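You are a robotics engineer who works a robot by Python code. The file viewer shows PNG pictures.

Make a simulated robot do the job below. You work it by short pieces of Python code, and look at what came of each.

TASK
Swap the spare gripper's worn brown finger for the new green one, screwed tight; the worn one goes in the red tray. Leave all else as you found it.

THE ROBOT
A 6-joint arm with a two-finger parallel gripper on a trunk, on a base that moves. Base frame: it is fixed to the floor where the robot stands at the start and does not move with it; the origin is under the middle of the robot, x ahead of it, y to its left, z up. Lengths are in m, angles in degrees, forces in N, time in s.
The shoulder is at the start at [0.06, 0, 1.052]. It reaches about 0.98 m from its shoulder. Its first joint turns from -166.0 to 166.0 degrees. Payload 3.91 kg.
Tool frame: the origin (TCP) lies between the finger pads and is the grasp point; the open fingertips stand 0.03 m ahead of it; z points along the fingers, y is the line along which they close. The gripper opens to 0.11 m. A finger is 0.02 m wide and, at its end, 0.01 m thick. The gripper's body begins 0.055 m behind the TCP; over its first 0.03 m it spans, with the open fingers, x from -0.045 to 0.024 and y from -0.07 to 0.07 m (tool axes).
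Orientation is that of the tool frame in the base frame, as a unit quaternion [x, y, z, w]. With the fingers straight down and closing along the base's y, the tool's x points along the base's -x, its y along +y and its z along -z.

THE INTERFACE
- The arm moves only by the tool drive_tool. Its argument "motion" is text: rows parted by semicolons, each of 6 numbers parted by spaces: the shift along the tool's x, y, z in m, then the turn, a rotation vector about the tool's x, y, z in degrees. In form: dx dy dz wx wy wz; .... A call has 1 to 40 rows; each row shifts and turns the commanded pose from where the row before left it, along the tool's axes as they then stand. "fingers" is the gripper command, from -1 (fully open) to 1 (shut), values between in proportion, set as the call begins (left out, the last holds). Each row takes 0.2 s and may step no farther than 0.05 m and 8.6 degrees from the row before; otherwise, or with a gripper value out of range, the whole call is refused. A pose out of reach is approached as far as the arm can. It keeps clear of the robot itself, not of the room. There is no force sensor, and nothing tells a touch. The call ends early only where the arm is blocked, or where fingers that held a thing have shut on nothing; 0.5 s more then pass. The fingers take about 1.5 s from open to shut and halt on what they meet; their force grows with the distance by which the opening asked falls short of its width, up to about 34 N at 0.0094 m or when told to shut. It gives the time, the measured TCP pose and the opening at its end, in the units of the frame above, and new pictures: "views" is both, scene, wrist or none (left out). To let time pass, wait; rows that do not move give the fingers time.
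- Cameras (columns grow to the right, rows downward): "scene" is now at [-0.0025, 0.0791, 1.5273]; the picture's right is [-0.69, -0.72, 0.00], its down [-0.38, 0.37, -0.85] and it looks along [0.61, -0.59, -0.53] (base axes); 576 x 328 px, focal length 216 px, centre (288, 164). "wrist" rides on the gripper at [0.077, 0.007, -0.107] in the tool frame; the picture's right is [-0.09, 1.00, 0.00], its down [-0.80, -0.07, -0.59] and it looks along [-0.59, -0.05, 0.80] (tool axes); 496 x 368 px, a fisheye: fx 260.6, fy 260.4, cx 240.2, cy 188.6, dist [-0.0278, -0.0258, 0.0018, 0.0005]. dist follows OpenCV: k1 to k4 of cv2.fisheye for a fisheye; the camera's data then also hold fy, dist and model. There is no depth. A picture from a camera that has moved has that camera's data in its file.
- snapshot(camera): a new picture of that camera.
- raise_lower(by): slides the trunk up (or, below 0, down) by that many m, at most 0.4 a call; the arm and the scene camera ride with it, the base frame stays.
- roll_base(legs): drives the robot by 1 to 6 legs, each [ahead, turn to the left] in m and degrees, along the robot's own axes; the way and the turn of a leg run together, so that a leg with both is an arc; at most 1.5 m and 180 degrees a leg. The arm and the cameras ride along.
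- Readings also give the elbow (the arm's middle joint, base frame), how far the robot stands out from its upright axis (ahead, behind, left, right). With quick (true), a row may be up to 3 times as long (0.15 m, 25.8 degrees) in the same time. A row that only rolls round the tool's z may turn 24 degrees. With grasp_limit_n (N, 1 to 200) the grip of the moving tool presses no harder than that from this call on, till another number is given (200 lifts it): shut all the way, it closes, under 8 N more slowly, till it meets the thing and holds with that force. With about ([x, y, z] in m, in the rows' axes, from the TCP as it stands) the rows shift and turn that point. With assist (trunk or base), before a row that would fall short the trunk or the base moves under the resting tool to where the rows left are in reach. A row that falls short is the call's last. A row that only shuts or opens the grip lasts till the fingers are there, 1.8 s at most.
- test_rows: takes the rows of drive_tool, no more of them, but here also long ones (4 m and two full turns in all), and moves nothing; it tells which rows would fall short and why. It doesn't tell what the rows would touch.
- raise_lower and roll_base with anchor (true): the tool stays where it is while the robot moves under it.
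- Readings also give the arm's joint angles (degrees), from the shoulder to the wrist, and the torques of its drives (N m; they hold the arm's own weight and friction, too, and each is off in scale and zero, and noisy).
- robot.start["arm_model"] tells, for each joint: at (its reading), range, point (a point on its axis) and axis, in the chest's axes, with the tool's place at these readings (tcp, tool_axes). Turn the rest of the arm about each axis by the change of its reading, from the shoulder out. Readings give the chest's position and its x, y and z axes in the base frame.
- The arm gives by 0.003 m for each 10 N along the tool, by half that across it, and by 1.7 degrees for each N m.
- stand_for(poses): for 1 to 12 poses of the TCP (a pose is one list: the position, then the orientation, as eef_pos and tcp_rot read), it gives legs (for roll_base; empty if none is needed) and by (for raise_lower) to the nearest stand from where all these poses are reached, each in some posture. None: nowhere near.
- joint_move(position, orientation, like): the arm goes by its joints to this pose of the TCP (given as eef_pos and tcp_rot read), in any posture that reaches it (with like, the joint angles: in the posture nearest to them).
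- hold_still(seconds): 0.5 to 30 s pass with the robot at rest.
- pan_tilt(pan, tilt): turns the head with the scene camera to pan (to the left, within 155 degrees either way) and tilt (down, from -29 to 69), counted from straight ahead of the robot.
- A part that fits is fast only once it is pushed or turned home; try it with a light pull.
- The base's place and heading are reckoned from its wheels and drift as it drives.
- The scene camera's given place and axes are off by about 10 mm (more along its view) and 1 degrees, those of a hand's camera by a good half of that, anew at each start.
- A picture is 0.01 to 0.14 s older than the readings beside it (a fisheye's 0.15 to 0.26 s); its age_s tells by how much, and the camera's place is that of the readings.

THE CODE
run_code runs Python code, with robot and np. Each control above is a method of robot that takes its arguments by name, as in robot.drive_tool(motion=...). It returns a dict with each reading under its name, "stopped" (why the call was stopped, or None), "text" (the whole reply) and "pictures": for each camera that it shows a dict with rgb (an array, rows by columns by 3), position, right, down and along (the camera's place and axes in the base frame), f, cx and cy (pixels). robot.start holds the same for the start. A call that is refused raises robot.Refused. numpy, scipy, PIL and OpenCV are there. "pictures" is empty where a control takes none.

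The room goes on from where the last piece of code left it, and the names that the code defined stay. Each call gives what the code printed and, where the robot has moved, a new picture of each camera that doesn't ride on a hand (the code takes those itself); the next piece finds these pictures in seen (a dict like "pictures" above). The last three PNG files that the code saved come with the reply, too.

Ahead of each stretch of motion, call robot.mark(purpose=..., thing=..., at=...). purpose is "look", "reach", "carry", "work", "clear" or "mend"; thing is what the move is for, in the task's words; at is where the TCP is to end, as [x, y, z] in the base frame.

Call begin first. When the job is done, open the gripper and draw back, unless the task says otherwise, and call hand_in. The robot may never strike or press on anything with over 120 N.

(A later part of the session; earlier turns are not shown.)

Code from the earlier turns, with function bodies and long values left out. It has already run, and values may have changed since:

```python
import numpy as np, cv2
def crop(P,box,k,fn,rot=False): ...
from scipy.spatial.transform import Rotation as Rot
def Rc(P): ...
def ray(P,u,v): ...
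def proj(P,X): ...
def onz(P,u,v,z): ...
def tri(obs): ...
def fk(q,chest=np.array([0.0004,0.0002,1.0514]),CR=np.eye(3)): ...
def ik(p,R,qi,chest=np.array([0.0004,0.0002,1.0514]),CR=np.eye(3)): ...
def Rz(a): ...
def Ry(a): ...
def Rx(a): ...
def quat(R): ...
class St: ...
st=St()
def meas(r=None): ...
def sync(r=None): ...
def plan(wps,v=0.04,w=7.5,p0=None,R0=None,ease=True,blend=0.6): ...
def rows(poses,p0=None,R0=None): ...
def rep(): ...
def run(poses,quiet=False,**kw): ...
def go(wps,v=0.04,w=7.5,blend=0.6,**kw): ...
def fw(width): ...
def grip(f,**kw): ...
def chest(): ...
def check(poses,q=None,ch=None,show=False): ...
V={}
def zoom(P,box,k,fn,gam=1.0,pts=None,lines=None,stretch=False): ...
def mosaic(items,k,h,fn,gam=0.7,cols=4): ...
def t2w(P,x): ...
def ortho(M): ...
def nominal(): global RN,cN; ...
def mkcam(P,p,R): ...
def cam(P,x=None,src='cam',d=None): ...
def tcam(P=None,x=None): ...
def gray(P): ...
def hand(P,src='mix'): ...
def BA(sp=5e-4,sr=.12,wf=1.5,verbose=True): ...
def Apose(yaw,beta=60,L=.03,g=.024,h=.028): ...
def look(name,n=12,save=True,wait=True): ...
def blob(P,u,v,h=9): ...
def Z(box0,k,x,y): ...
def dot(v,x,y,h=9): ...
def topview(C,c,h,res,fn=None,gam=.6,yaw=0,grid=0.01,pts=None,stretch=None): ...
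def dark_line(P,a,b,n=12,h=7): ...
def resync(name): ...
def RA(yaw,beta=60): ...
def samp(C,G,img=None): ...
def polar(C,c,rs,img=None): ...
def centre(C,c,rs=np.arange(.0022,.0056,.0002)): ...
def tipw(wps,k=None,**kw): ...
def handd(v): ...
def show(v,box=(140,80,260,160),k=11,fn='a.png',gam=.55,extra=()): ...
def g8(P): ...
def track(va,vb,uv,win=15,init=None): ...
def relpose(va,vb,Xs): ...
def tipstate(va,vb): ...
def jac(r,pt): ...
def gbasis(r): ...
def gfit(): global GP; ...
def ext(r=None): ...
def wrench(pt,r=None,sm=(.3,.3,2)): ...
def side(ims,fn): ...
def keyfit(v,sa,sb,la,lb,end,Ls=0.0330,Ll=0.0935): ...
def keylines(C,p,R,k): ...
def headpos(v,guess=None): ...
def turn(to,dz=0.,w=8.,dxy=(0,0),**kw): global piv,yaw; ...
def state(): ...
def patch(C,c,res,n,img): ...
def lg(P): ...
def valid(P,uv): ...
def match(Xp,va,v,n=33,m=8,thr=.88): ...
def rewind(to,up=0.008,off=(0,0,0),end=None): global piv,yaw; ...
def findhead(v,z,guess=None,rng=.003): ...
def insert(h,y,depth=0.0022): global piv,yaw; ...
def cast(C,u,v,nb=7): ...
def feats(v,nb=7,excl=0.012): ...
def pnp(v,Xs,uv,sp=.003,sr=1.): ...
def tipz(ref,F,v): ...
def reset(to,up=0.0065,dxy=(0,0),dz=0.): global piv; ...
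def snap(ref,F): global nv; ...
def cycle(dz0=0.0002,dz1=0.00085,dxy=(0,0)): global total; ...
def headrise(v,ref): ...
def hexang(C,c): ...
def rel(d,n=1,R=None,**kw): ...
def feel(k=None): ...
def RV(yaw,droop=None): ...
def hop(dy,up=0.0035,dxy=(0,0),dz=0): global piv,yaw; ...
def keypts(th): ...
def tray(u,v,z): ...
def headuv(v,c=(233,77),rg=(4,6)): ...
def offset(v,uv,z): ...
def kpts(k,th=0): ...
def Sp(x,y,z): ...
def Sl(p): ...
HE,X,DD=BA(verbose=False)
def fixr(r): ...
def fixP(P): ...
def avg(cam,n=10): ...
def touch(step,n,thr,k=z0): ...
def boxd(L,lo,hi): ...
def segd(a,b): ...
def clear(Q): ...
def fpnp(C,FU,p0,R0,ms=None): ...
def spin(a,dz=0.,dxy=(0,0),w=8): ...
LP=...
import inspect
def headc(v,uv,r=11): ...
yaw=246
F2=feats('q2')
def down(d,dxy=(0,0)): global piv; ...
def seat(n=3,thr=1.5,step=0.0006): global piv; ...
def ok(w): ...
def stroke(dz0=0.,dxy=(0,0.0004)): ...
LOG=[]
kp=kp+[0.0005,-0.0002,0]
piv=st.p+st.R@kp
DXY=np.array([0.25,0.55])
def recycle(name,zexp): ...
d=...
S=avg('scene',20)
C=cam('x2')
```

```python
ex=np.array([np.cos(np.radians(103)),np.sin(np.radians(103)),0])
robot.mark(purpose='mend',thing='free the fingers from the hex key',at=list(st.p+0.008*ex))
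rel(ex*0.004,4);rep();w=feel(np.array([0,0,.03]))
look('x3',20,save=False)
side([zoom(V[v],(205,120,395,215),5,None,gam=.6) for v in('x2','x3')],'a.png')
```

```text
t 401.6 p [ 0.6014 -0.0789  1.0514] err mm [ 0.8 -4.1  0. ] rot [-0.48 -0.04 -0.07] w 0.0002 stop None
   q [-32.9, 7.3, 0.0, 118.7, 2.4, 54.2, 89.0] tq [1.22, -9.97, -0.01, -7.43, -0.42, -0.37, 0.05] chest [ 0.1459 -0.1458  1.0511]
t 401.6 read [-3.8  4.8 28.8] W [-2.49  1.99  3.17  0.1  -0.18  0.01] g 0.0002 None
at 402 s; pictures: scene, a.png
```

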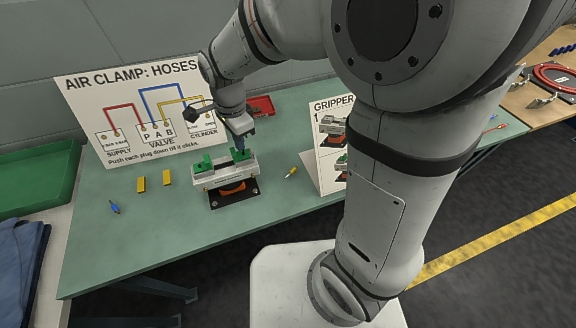

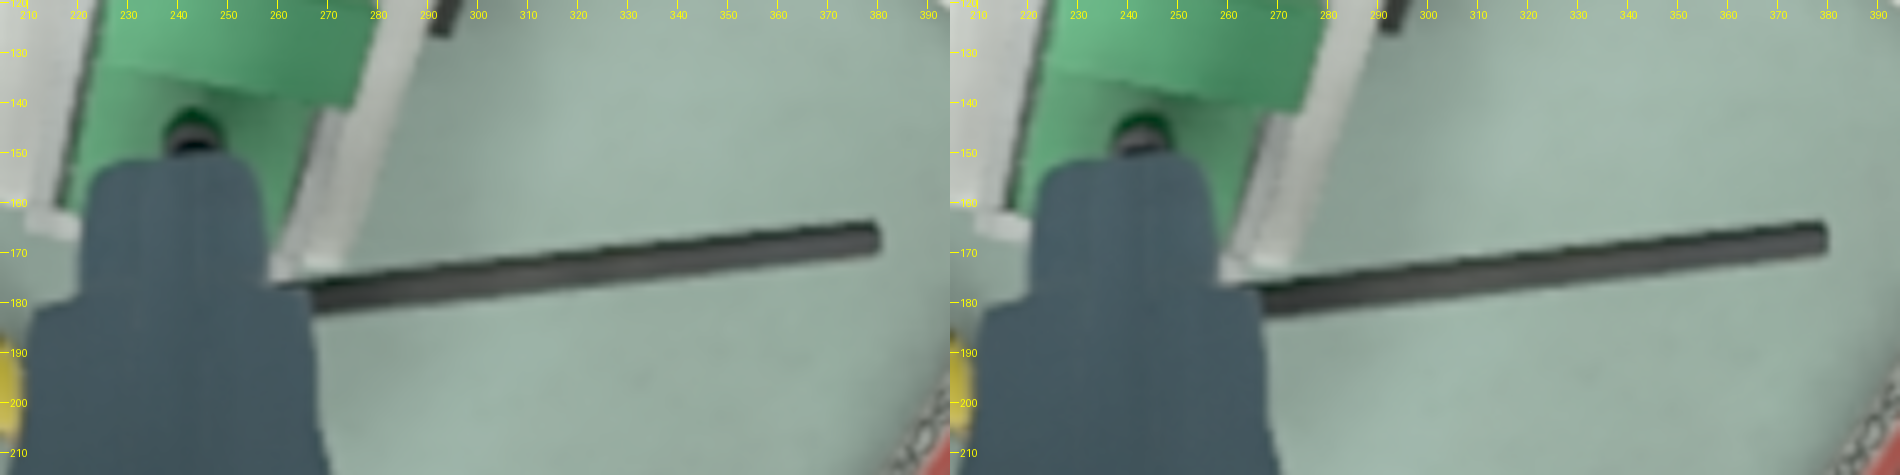

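```python
p0=st.p.copy()
run([(p0+ex*a+[0,0,b],st.R) for a,b in[(.001,.0007),(.002,.0015),(.003,.0027),(.004,.0045),(.005,.007),(.0055,.010),(.006,.012)]]);w=feel(np.array([0,0,.03]))
look('x4',30);S=avg('scene',20);V['sx4']=S
side([zoom(V['x4'],(205,110,395,215),6,None,gam=.6),zoom(S,(215,115,275,175),10,None,gam=.7)],'a.png')
```

```text
t 403.8 p [ 0.6004 -0.0719  1.0627] err mm [ 1.1 -2.9 -0.7] rot [-0.64 -0.06  0.09] w 0.0002 stop None
   q [-33.8, 6.5, 0.0, 117.7, 2.0, 55.9, 89.9] tq [0.04, -11.72, 0.5, -7.39, 0.14, 0.01, 0.08] chest [ 0.1462 -0.146   1.0511]
t 403.8 read [-4.8 11.8 40.1] W [ 0.56 -0.31 -0.18  0.07  0.02  0.04] g 0.0002 None
at 404 s; pictures: scene, w.png, a.png
```

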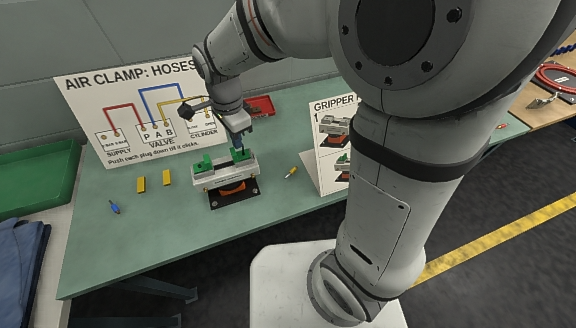

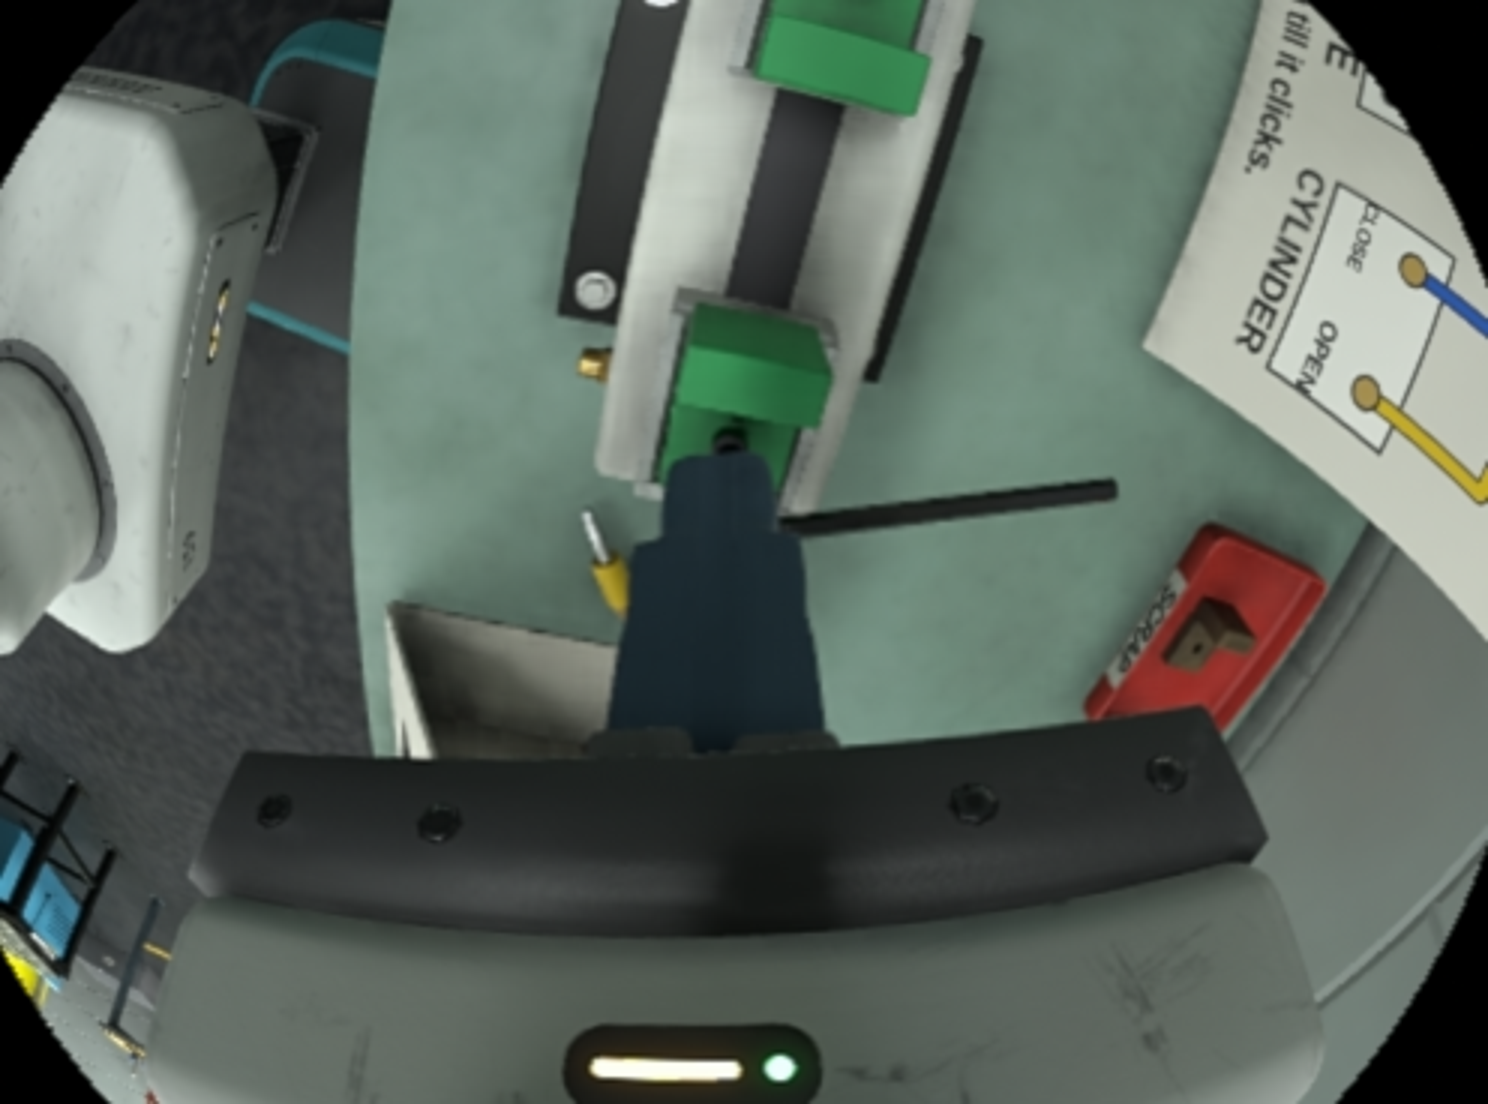

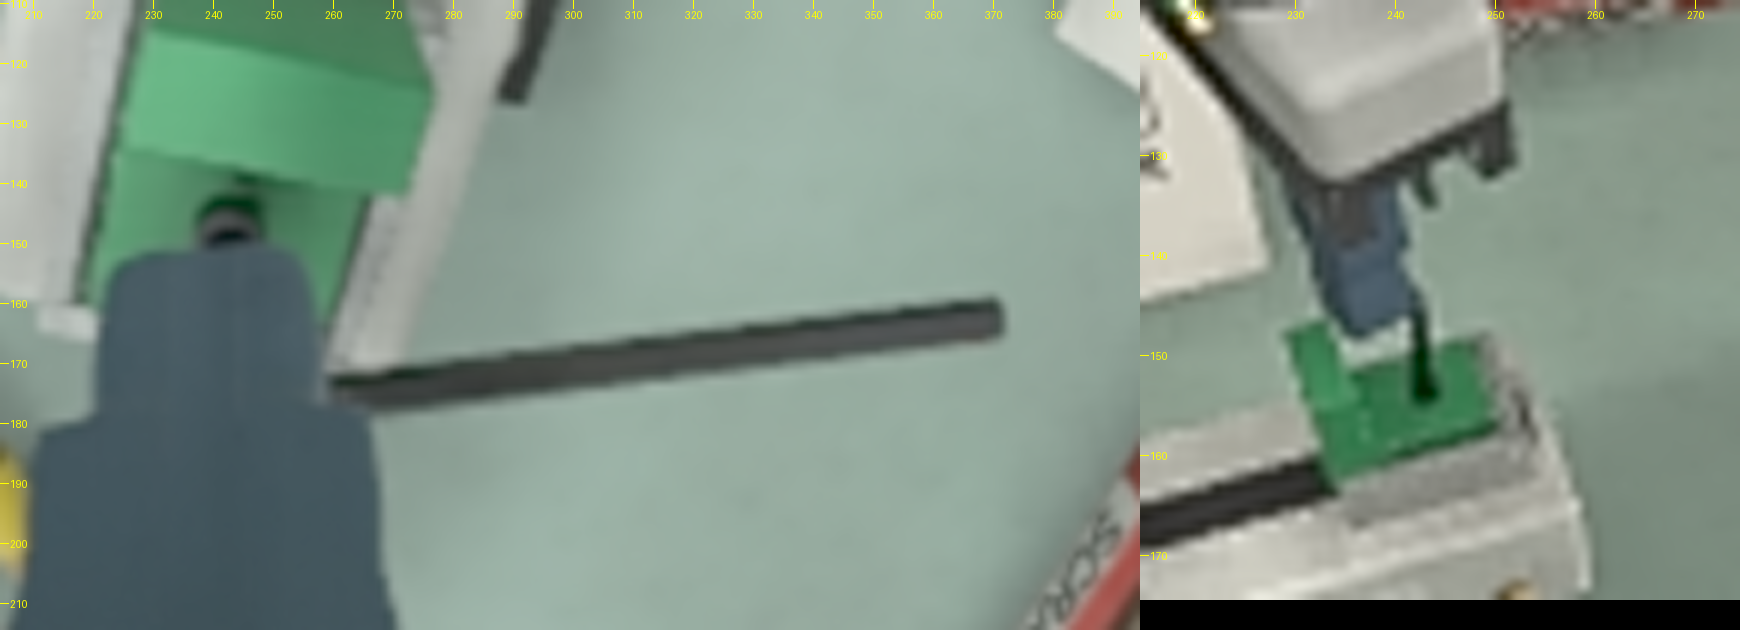

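```python
resync('x4');C=cam('x4')
for z in(1.01,1.015,1.02,1.025): print(z,[np.round(Sl(onz(C,*uv,z)),4) for uv in[(262,175.3),(371,162.5)]])
yaw=104;pa=Sp(0.0,-0.006,1.068)+0.072*np.array([np.cos(np.radians(14)),np.sin(np.radians(14)),0])
ps=plan([(st.p+[0.004,0,0.008],RV(20)),(pa,RV(yaw))],v=.02,w=8)
Q=check(ps);clear(Q)
robot.mark(purpose='mend',thing='grip the hex key again, far out on its long arm',at=list(pa-[0,0,.03]))
run(ps,fingers=fw(0.026));look('x5',40);V['sx5']=avg('scene',20)
zoom(V['sx5'],(215,115,275,175),12,'a.png',gam=.7)
```

```text
1.01 [array([ 0.0145, -0.0059,  1.01  ]), array([0.0931, 0.026 , 1.01  ])]
1.015 [array([ 0.0134, -0.003 ,  1.015 ]), array([0.0895, 0.0279, 1.015 ])]
1.02 [array([ 0.0122, -0.0001,  1.02  ]), array([0.0859, 0.0298, 1.02  ])]
1.025 [array([0.0111, 0.0028, 1.025 ]), array([0.0822, 0.0317, 1.025 ])]
ik err 0.0000 margin [130.  90.  99.  30. 163.  55.  85.] last [-33.  15.   0. 105.  -0.  60.  -2.] maxstep 7.9
clear fingers/body/cam/wrist/forearm/upper [0.158 0.124 0.169 0.168 0.21  0.243] [12  4 12  0  0  0]
t 407.4 p [ 0.6752 -0.0719  1.0692] err mm [ 1.6 -0.8  1.2] rot [ 0.21  0.14 -0.22] w 0.0262 stop None
   q [-32.6, 15.4, 0.0, 104.8, 0.3, 59.9, -2.6] tq [-0.13, -15.4, 0.19, -7.62, -0.01, -0.12, 0.06] chest [ 0.1468 -0.1462  1.052 ]
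at 408 s; pictures: scene, w.png, a.png
```

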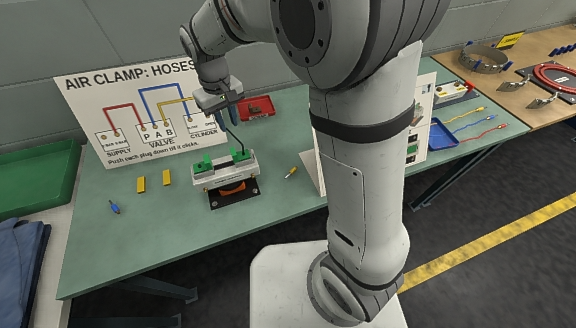

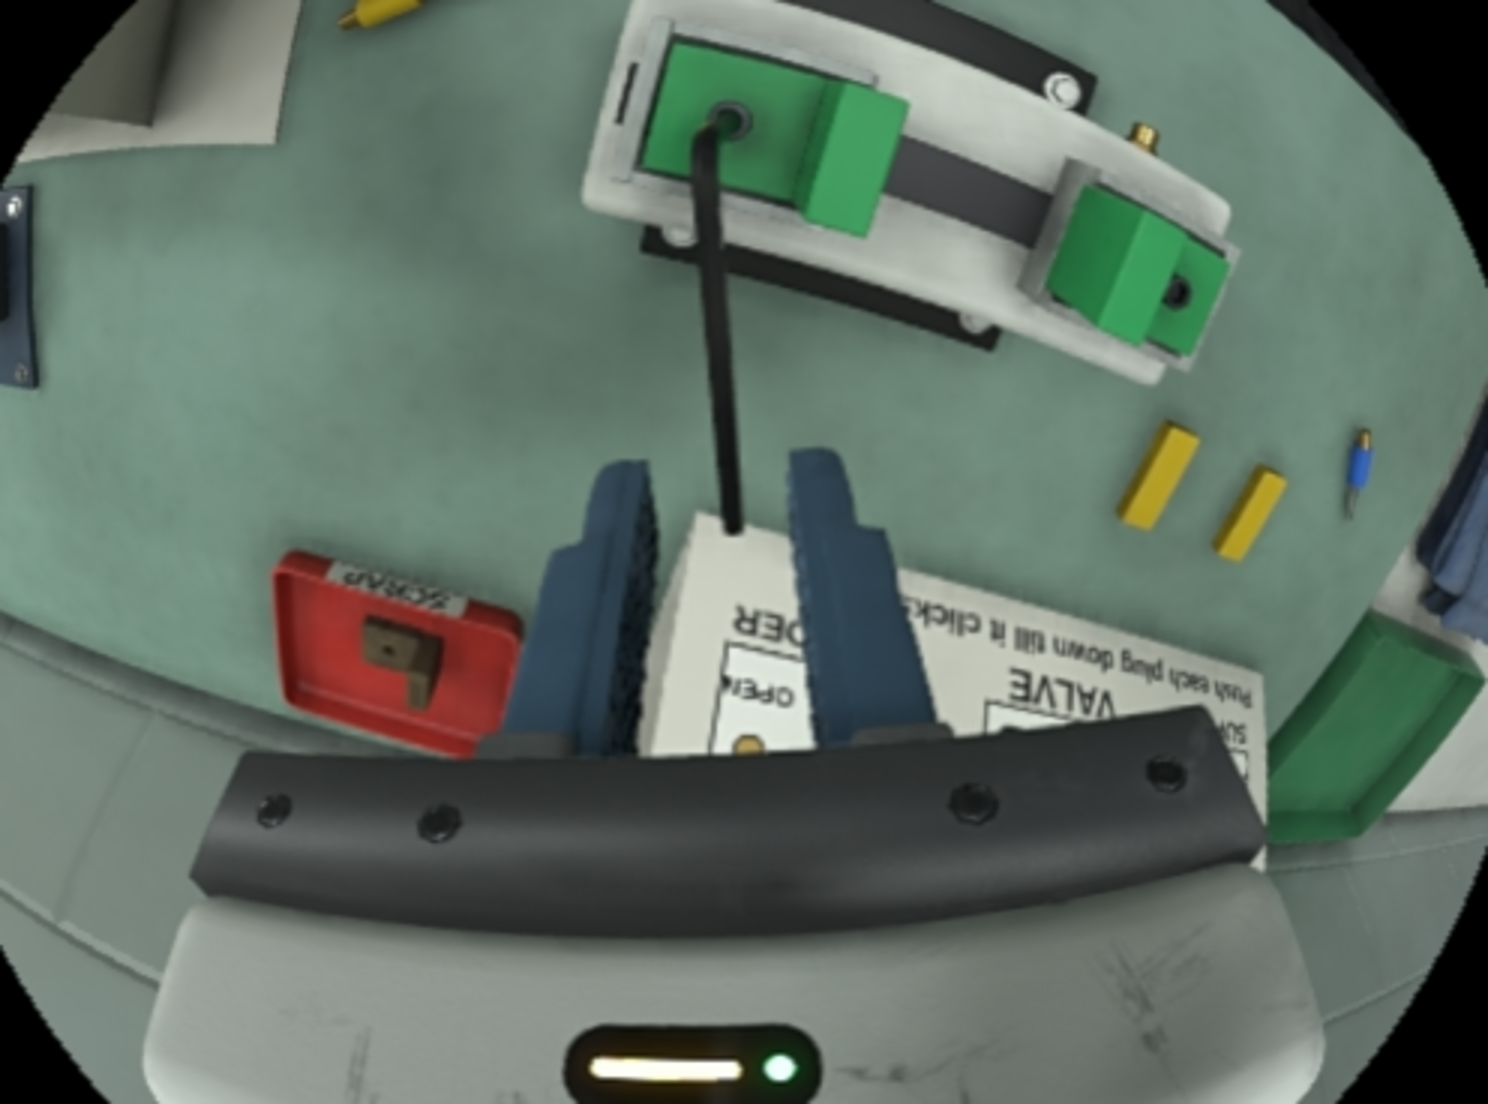

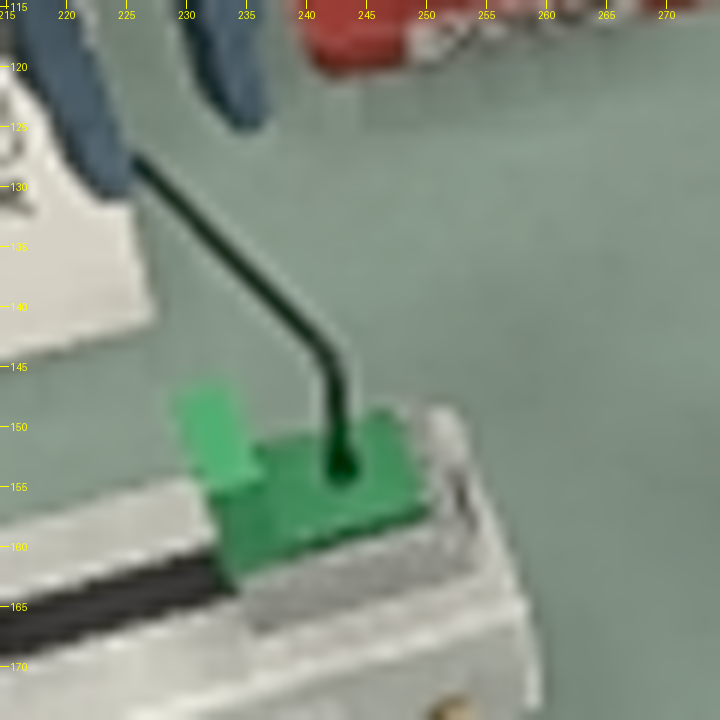

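```python
print(type(LP),LP if not hasattr(LP,'shape') else LP.shape);print({k:np.round(Sl(np.array(v)),4) for k,v in X.items()})
C5=cam('x5')
pts=[proj(C5,np.array(v)) for v in X.values()]
zoom(V['x5'],(190,0,420,135),7,'a.png',gam=.7,pts=pts)
side([zoom(V['x5'],(226,26,260,60),20,None,gam=.5),zoom(V['x5'],(376,80,410,114),20,None,gam=.5),zoom(V['x5'],(234,160,254,194),20,None,gam=.7)],'b.png')
zoom(V['x4'],(170,0,340,190),6,'c.png',gam=.7,pts=[proj(cam('x4'),np.array(v)) for v in X.values()])
```

```text
<class 'list'> [array([ 0.5496, -0.0795,  0.8609]), array([0.5631, 0.0499, 0.8595]), array([ 0.4382, -0.2605,  0.8529]), array([ 0.6288, -0.2799,  0.8523]), array([0.7022, 0.182 , 0.8606]), array([0.7618, 0.176 , 0.8601]), array([0.7594, 0.1546, 0.86  ]), array([0.7102, 0.2611, 0.8611]), array([0.7699, 0.2558, 0.8605]), array([0.6035, 0.0603, 0.9863]), array([0.6174, 0.0411, 0.99  ]), array([ 0.5663, -0.0897,  0.922 ]), array([0.5817, 0.0556, 0.922 ]), array([ 0.5639, -0.2239,  0.859 ]), array([0.6856, 0.3278, 0.858 ])]
{'bscrew': array([0.0002, 0.0003, 0.9925]), 'b_no': array([-0.0152, -0.0175,  0.9855]), 'b_fo': array([ 0.0158, -0.0176,  0.9869]), 'gt_ni': array([-0.0156,  0.0926,  1.0121]), 'gt_no': array([-0.016 ,  0.1057,  1.013 ]), 'gt_fo': array([0.015 , 0.1056, 1.0139]), 'gt_fi': array([0.0161, 0.0925, 1.0125]), 'g_no': array([-0.0163,  0.1419,  0.9863]), 'g_fo': array([0.016 , 0.1421, 0.9862]), 'klong': array([0.0826, 0.3506, 0.865 ]), 'kshort': array([0.1172, 0.2579, 0.8649]), 'R_nl': array([0.0687, 0.2735, 0.8606]), 'R_fl': array([0.1286, 0.274 , 0.8601]), 'R_fr': array([0.1285, 0.2524, 0.86  ]), 'L_nr': array([0.0696, 0.3331, 0.8574]), 'L_nl': array([0.0681, 0.353 , 0.8611]), 'L_fl': array([0.128 , 0.3542, 0.8605]), 'L_fr': array([0.129 , 0.3333, 0.8592]),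 'boltR': array([-0.0548, -0.0029,  0.8609]), 'boltL': array([-0.0554,  0.1271,  0.8595]), 'plR': array([-0.0694, -0.018 ,  0.8542]), 'plL': array([-0.0698,  0.1441,  0.853 ]), 'post': array([-0.146 , -0.1949,  0.8529]), 'postB': array([ 0.0456, -0.1936,  0.8523]), 'R_nr': array([0.0677, 0.2511, 0.8624]), 'mark': array([0.0845, 0.3038, 0.8647]), 'Lb_nr': array([0.07  , 0.3338, 0.8485]), 'Rb_nr': array([0.0681, 0.2514, 0.8529]), 'dClose': array([0.2481, 0.1398, 0.9472]), 'dA': array([0.2535, 0.2557, 0.9468]), 'd6': array([0.2587, 0.3746, 0.9474]), 'd2': array([0.2594, 0.4133, 0.9478]), 'c1': array([0.2258, 0.1586, 0.9062]), 'c2': array([0.2577, 0.157 , 0.9626]), 'c3': array([0.2253, 0.2025, 0.9074]), 'c4': array([0.2583, 0.2011, 0.9633]), 'dOpen': array([0.2448, 0.0786, 0.9477])}
at 408 s; pictures: a.png, b.png, c.png
```

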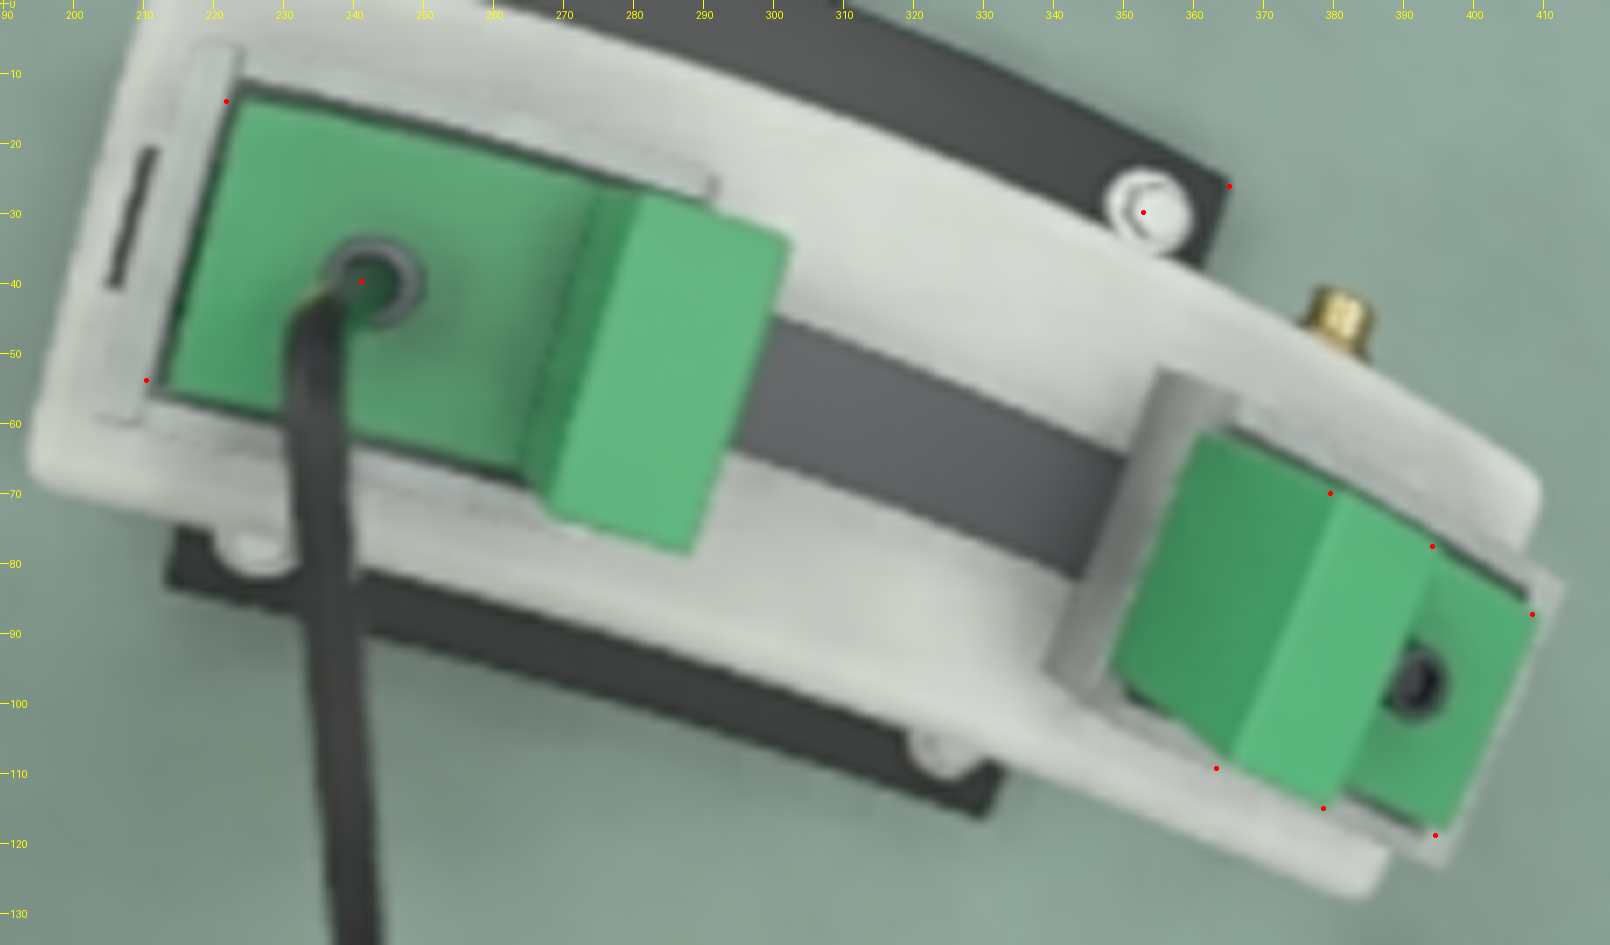

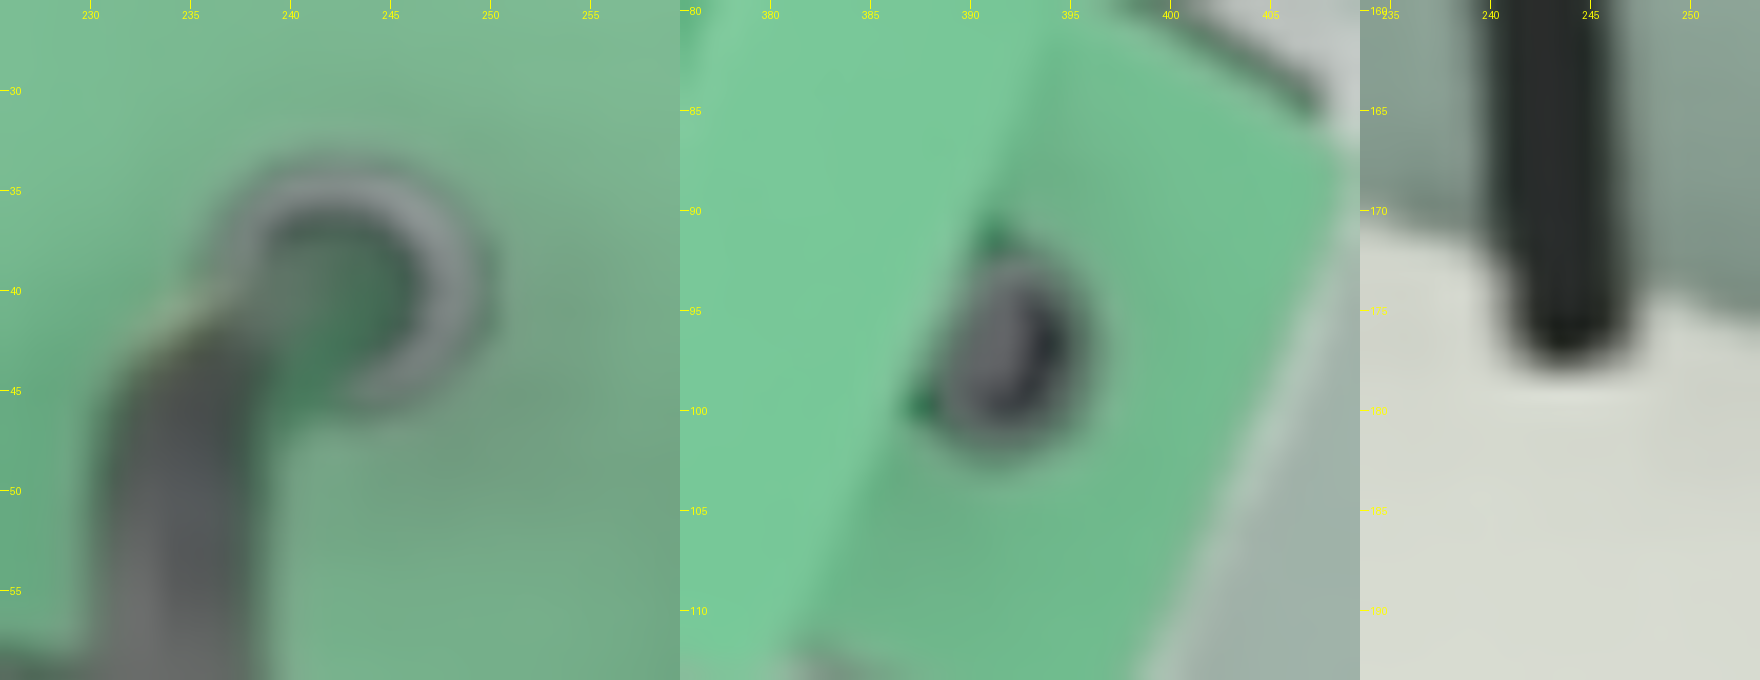

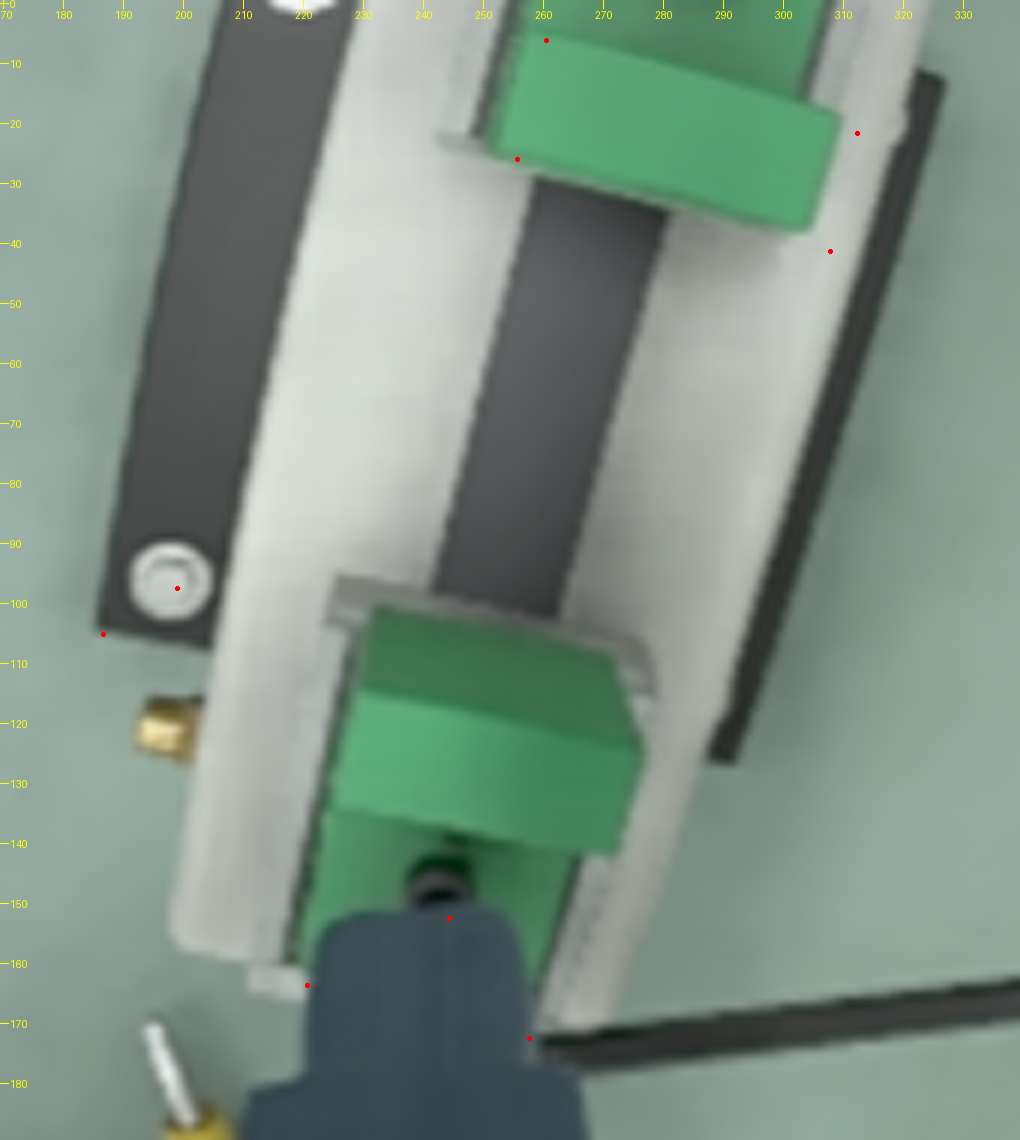

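```python
M={'u_no':Sp(-.0157,.0185,1.0125),'u_ni':Sp(-.0157,.0315,1.0125),'u_fi':Sp(.0163,.0315,1.0125),'u_fo':Sp(.0163,.0185,1.0125),
'gt_ni':Sp(-.016,.0927,1.0125),'gt_no':Sp(-.016,.1057,1.0125),'gt_fo':Sp(.016,.1057,1.0125),'gt_fi':Sp(.016,.0927,1.0125),
'b_no':Sp(-.0157,-.0175,.9865),'b_fo':Sp(.0163,-.0175,.9865),'g_no':Sp(-.016,.142,.9865),'g_fo':Sp(.016,.142,.9865)}
for k in('boltR','boltL','plR','plL','postB','R_nl','R_fl','L_nl','L_fl','dOpen','dClose'): M[k]=np.array(X[k])
T3=lambda x,y:(x/3-.5,y/3-.5)
o5={'b_no':(224.2,13.4),'b_fo':(213.1,55.4),'u_no':(281.6,26.9),'u_ni':(302.8,33.8),'u_fi':(288.1,78.8),'u_fo':(267.8,72.8),'gt_ni':(381.2,70.4),'gt_no':(394.8,78.4),'gt_fo':(379.5,114.8),'gt_fi':(365.2,108.8),'g_no':(409.6,88.1),'g_fo':(395.6,118.2),'boltL':(353.5,29.8),'plL':(365.4,25.4),'postB':(91.8,47.2),'R_nl':T3(1198,435),'R_fl':T3(1147,529),'L_nl':T3(1286,478),'L_fl':T3(1238,562)}
o4={'boltR':(197.8,96.2),'plR':(185.5,104.5),'gt_no':(257.5,4.2),'gt_fo':(309.5,18.7),'gt_fi':(304.5,37.8),'gt_ni':(252,24.2),'u_ni':(229,114.5),'u_fi':(277,124.5),'u_fo':(272.3,142.3),'u_no':(224.7,133.8),'dOpen':T3(1366,393),'dClose':T3(1413,270),'postB':T3(390,604)}
for v,o in(('x5',o5),('x4',o4)):
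    Xs=np.array([M[k] for k in o]);uv=np.array(list(o.values()));pnp(v,Xs,uv);print(dict(zip(o,np.round(proj(cam(v,d=DD[v]),Xs)-uv,1).tolist())))
C5=cam('x5',d=DD['x5']);C4=cam('x4',d=DD['x4'])
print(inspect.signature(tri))
def tri2(obs):
    A=np.zeros((3,3));b=np.zeros(3)
    for C,uv in obs:
        o,d=ray(C,*uv);d=d/np.linalg.norm(d);Mx=np.eye(3)-np.outer(d,d);A+=Mx;b+=Mx@o
    x=np.linalg.solve(A,b);return x,[np.round(proj(C,x)-uv,1) for C,uv in obs]
for n,a,b in[('head',(242.7,39.8),(242.7,150.9)),('end',(244.0,176.3),(371.3,162.7))]+[(k,o5[k],o4[k]) for k in('u_no','u_fo','u_ni','u_fi')]:
    x,r=tri2([(C5,a),(C4,b)]);print(n,x,Sl(x),r)
# long arm line
def line2(Ca,a0,a1,Cb,b0,b1):
    o,d0=ray(Cb,*b0);_,d1=ray(Cb,*b1);n=np.cross(d0,d1);out=[]
    for a in(a0,a1): oa,da=ray(Ca,*a);out.append(oa+da*((o-oa)@n)/(da@n))
    return out
A0,A1=line2(C5,(234.5,56),(243.2,168),C4,(262,175.3),(371,162.5));dd=(A1-A0)/np.linalg.norm(A1-A0);print(Sl(A0),Sl(A1),np.degrees(np.arctan2(dd[1],dd[0])),np.degrees(np.arcsin(dd[2])))
```

```text
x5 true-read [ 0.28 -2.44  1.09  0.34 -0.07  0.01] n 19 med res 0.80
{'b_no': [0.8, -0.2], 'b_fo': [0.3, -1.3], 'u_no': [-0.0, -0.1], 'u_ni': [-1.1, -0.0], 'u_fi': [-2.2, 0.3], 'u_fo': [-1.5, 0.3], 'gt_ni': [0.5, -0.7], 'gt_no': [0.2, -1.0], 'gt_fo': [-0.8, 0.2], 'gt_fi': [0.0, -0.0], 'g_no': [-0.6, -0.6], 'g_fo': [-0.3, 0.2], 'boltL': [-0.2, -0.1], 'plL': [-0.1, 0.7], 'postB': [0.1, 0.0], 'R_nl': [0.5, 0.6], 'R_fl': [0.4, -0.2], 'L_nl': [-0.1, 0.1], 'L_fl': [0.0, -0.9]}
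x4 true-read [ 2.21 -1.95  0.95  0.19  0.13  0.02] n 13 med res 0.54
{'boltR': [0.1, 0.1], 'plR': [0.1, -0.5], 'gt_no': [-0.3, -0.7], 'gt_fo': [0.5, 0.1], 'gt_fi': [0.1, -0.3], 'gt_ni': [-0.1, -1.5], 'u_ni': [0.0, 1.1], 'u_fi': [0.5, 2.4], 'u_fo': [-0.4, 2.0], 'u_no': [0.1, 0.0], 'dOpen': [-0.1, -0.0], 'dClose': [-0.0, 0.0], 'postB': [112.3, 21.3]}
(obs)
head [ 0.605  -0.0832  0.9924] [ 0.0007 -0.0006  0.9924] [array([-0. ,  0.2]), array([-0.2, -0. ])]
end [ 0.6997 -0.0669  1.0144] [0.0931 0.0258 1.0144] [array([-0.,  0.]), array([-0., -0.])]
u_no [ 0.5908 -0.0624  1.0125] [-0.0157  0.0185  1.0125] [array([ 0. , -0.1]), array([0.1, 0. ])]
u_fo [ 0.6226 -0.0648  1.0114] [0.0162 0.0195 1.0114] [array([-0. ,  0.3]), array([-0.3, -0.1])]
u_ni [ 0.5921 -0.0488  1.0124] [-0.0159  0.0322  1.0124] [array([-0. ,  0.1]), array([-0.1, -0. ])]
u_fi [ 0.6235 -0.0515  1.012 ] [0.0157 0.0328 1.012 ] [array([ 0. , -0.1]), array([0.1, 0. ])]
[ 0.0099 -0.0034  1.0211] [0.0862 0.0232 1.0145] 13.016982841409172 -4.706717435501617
at 408 s; pictures: none, as the robot has not moved
```

```python
resync('x5');SA=np.array([0.6050,-0.0832,0.9924])
yaw=101.0;DR=4.7;R=RV(yaw,DR)
ktip=np.array([0.067,0,0.0558]);kp=ktip-[0,0,.0015]
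tip=SA-[0,0,0.0033];pg=tip-R@ktip;print(pg,Sl(pg),Sl(pg+R@[0,0,.0228]))
print('key in tool',[np.round(R.T@(a-pg),4) for a in(A0,A1)])
ps=plan([(pg+[0,0,.016],R),(pg,R)],v=.007,w=4);Q=check(ps)
robot.mark(purpose='mend',thing='grip the hex key again, far out on its long arm',at=list(pg))
run(ps);look('x6',20,save=False);feel(np.array([0,0,.0228]))
L5=np.array([M[k] for k in o5 if not k.startswith('b_')]);relpose('x5','x6',L5);p,R_=handd('x6');print('err',(p-pg)*1e3,'key in tool',[np.round(R_.T@(a-p),4) for a in(A0,A1)])
zoom(V['x6'],(170,20,330,260),4,'a.png',gam=.7)
```

```text
[ 0.675  -0.0696  1.0392] [0.0688 0.0205 1.0392] [0.067  0.0199 1.0165]
key in tool [array([ 0.0617, -0.0054,  0.0232]), array([-0.0194, -0.0025,  0.0233])]
ik err 0.0000 margin [131.  98.  99.  43. 163.  52. 170.] last [-33.  20.   0. 104.   0.  61.   1.] maxstep 1.6
t 409.4 p [ 0.6744 -0.0671  1.0379] err mm [-0.6  2.5 -1.3] rot [-0.2  -0.22  0.03] w 0.0262 stop None
   q [-33.3, 19.6, 0.0, 104.1, -0.2, 60.9, 1.2] tq [-0.16, -15.82, 0.31, -7.15, 0.02, -0.06, 0.12] chest [ 0.1466 -0.1463  1.0521]
t 409.9 read [67.7 15.2 22.8] W [ 0.2  -0.58 -0.47  0.15 -0.01  0.05] g 0.0262 None
x6 true-read [ 0.36 -2.06  1.17  0.31 -0.05  0.09] n 17 med res 0.23
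err [0.1024 0.4308 0.0322] key in tool [array([ 0.062 , -0.0056,  0.023 ]), array([-0.0191, -0.003 ,  0.0234])]
at 410 s; pictures: scene, a.png
```

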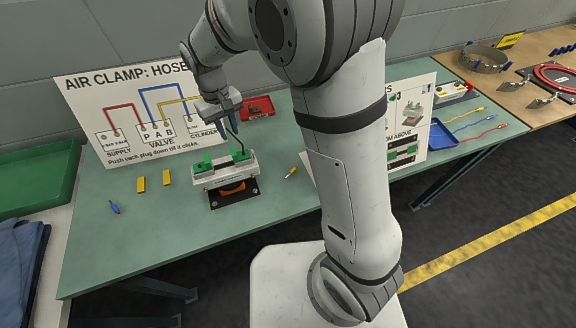

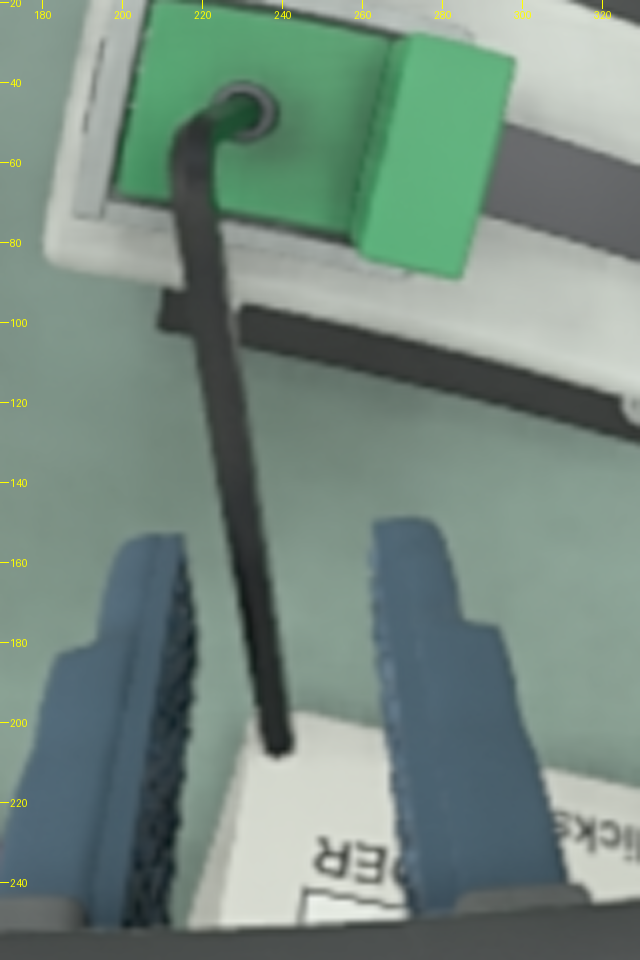

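```python
resync('x6')
piv=tip+[0,0,.0015];yaw=100.
R=RV(yaw,DR)
run([(piv-R@kp,R)]*1,fingers=1,quiet=True);grip(1,quiet=True);w=feel(kp)
if np.abs(w[:3]).max()<8:
    run([(piv-RV(yaw,a)@kp,RV(yaw,a)) for a in(3.9,2.6,1.2,0.3,0)],quiet=True)
look('x7',20,save=False);state();relpose('x5','x7',L5);p,R_=handd('x7');print((p+R_@kp-piv)*1e3,Rot.from_matrix(R_@RV(yaw).T).as_rotvec(degrees=True))
side([zoom(V[v],(170,20,330,260),4,None,gam=.7) for v in('x6','x7')],'a.png')
```

```text
t 411.0 read [-2.2 -0.4 -4.1] W [-0.34 -0.31 -0.19  0.09 -0.08  0.  ] g 0.0039 None
t 413.0 yaw 100 lag 0.1 piv-scr [ 0.1 -0.4 -2. ] read [-1.4  0.4 -2.8] W [-0.17 -0.28  0.34  0.07 -0.02 -0.02] q7 2.3 0.03 g 0.0039 None
x7 true-read [ 0.96 -2.1   1.66  0.4   0.01 -0.09] n 17 med res 0.54
[-0.4085 -0.5596  0.6327] [-0.1758  0.3527  0.0163]
at 413 s; pictures: scene, a.png
```

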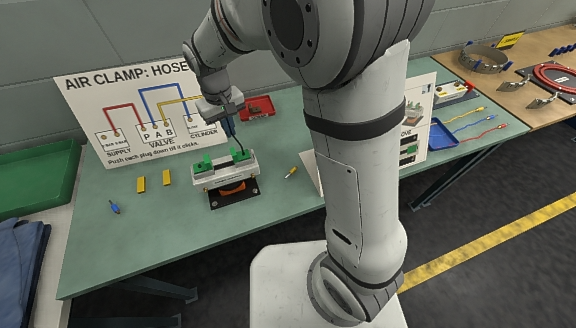

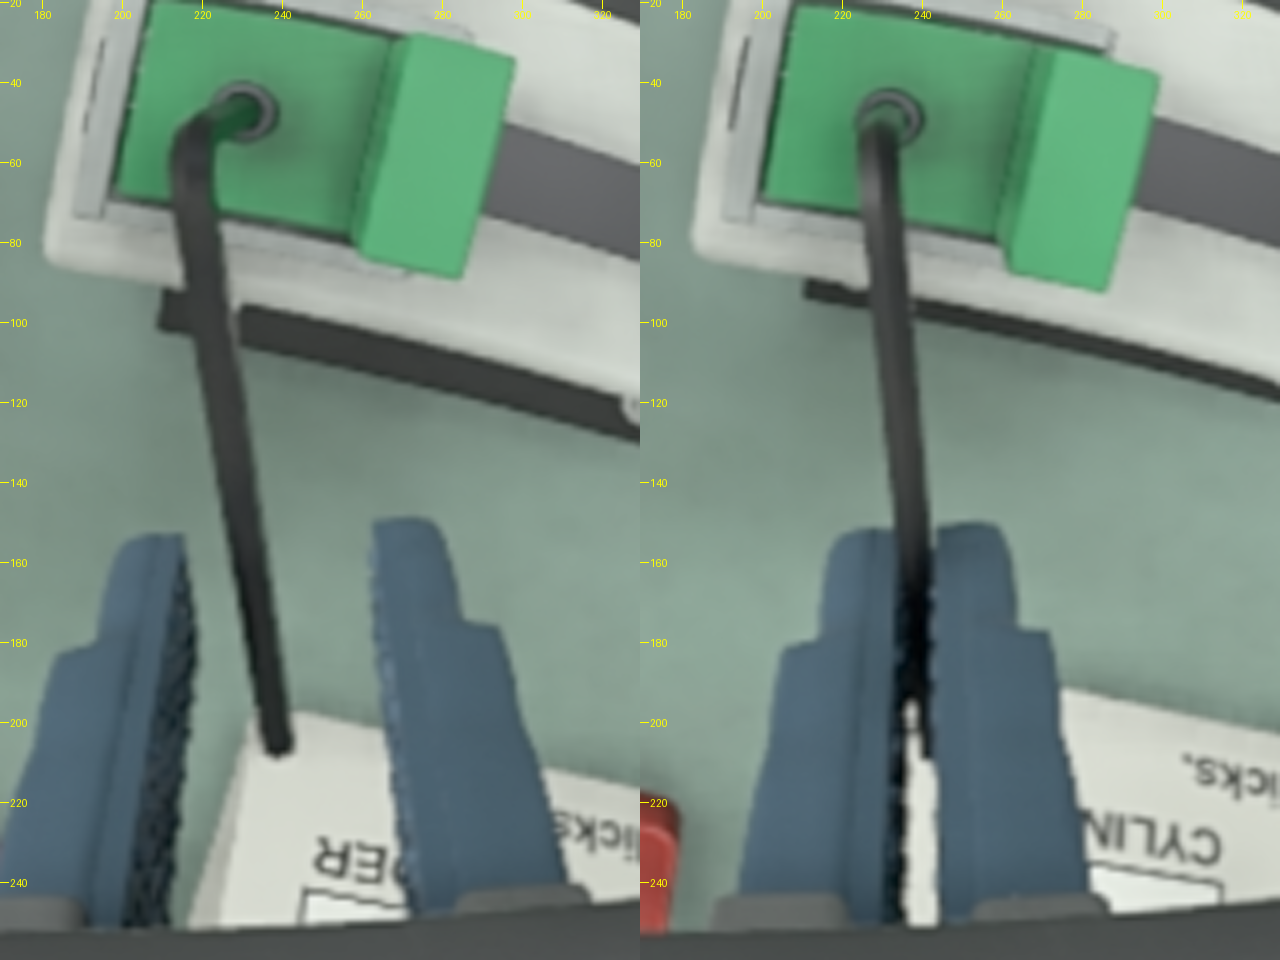

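```python
robot.mark(purpose='work',thing='tighten the green finger\'s screw',at=list(piv-RV(85)@kp))
w=turn(98,dz=-0.0006)
for i in range(8):
    if abs(w[5])>0.75 or np.abs(w[:3]).max()>12 or st.r['gripper_width']>0.0058: break
    w=turn(yaw-2)
look('x8',20,save=False);state();relpose('x7','x8',L5);p,R_=handd('x8');print((p+R_@kp-piv)*1e3,Rot.from_matrix(R_@RV(yaw).T).as_rotvec(degrees=True))
side([zoom(V[v],(170,20,330,260),4,None,gam=.7) for v in('x7','x8')],'a.png')
```

```text
t 413.5 yaw 98 lag 0.0 piv-scr [ 0.1 -0.4 -2.6] read [-1.3  1.3 -3.4] W [ 1.33  0.56 -0.    0.02  0.23 -0.02] q7 4.0 -0.01 g 0.0039 None
t 414.1 yaw 96 lag -0.3 piv-scr [ 0.1 -0.4 -2.6] read [-1.7  2.  -2.9] W [ 0.4   1.82  0.55  0.04 -0.11  0.15] q7 5.7 0.06 g 0.0039 None
t 414.7 yaw 94 lag 0.5 piv-scr [ 0.1 -0.4 -2.6] read [-1.3  2.  -3.4] W [ 0.57  4.77  1.3  -0.21  0.11  0.62] q7 6.8 0.33 g 0.0039 None
t 415.2 yaw 92 lag 0.7 piv-scr [ 0.1 -0.4 -2.6] read [-2.   2.2 -2.7] W [-0.6   6.33  2.52  0.07 -0.06  0.89] q7 8.3 0.5 g 0.0039 None
t 415.7 yaw 92 lag 0.9 piv-scr [ 0.1 -0.4 -2.6] read [-1.9  2.  -2.8] W [-0.12  6.92  2.68 -0.22 -0.2   0.87] q7 8.4 0.42 g 0.0039 None
x8 true-read [ 1.02 -1.78  0.88  0.44  0.08 -0.01] n 17 med res 0.58
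[-0.6701  1.0229  0.4678] [0.0449 0.4128 0.8351]
at 416 s; pictures: scene, a.png
```

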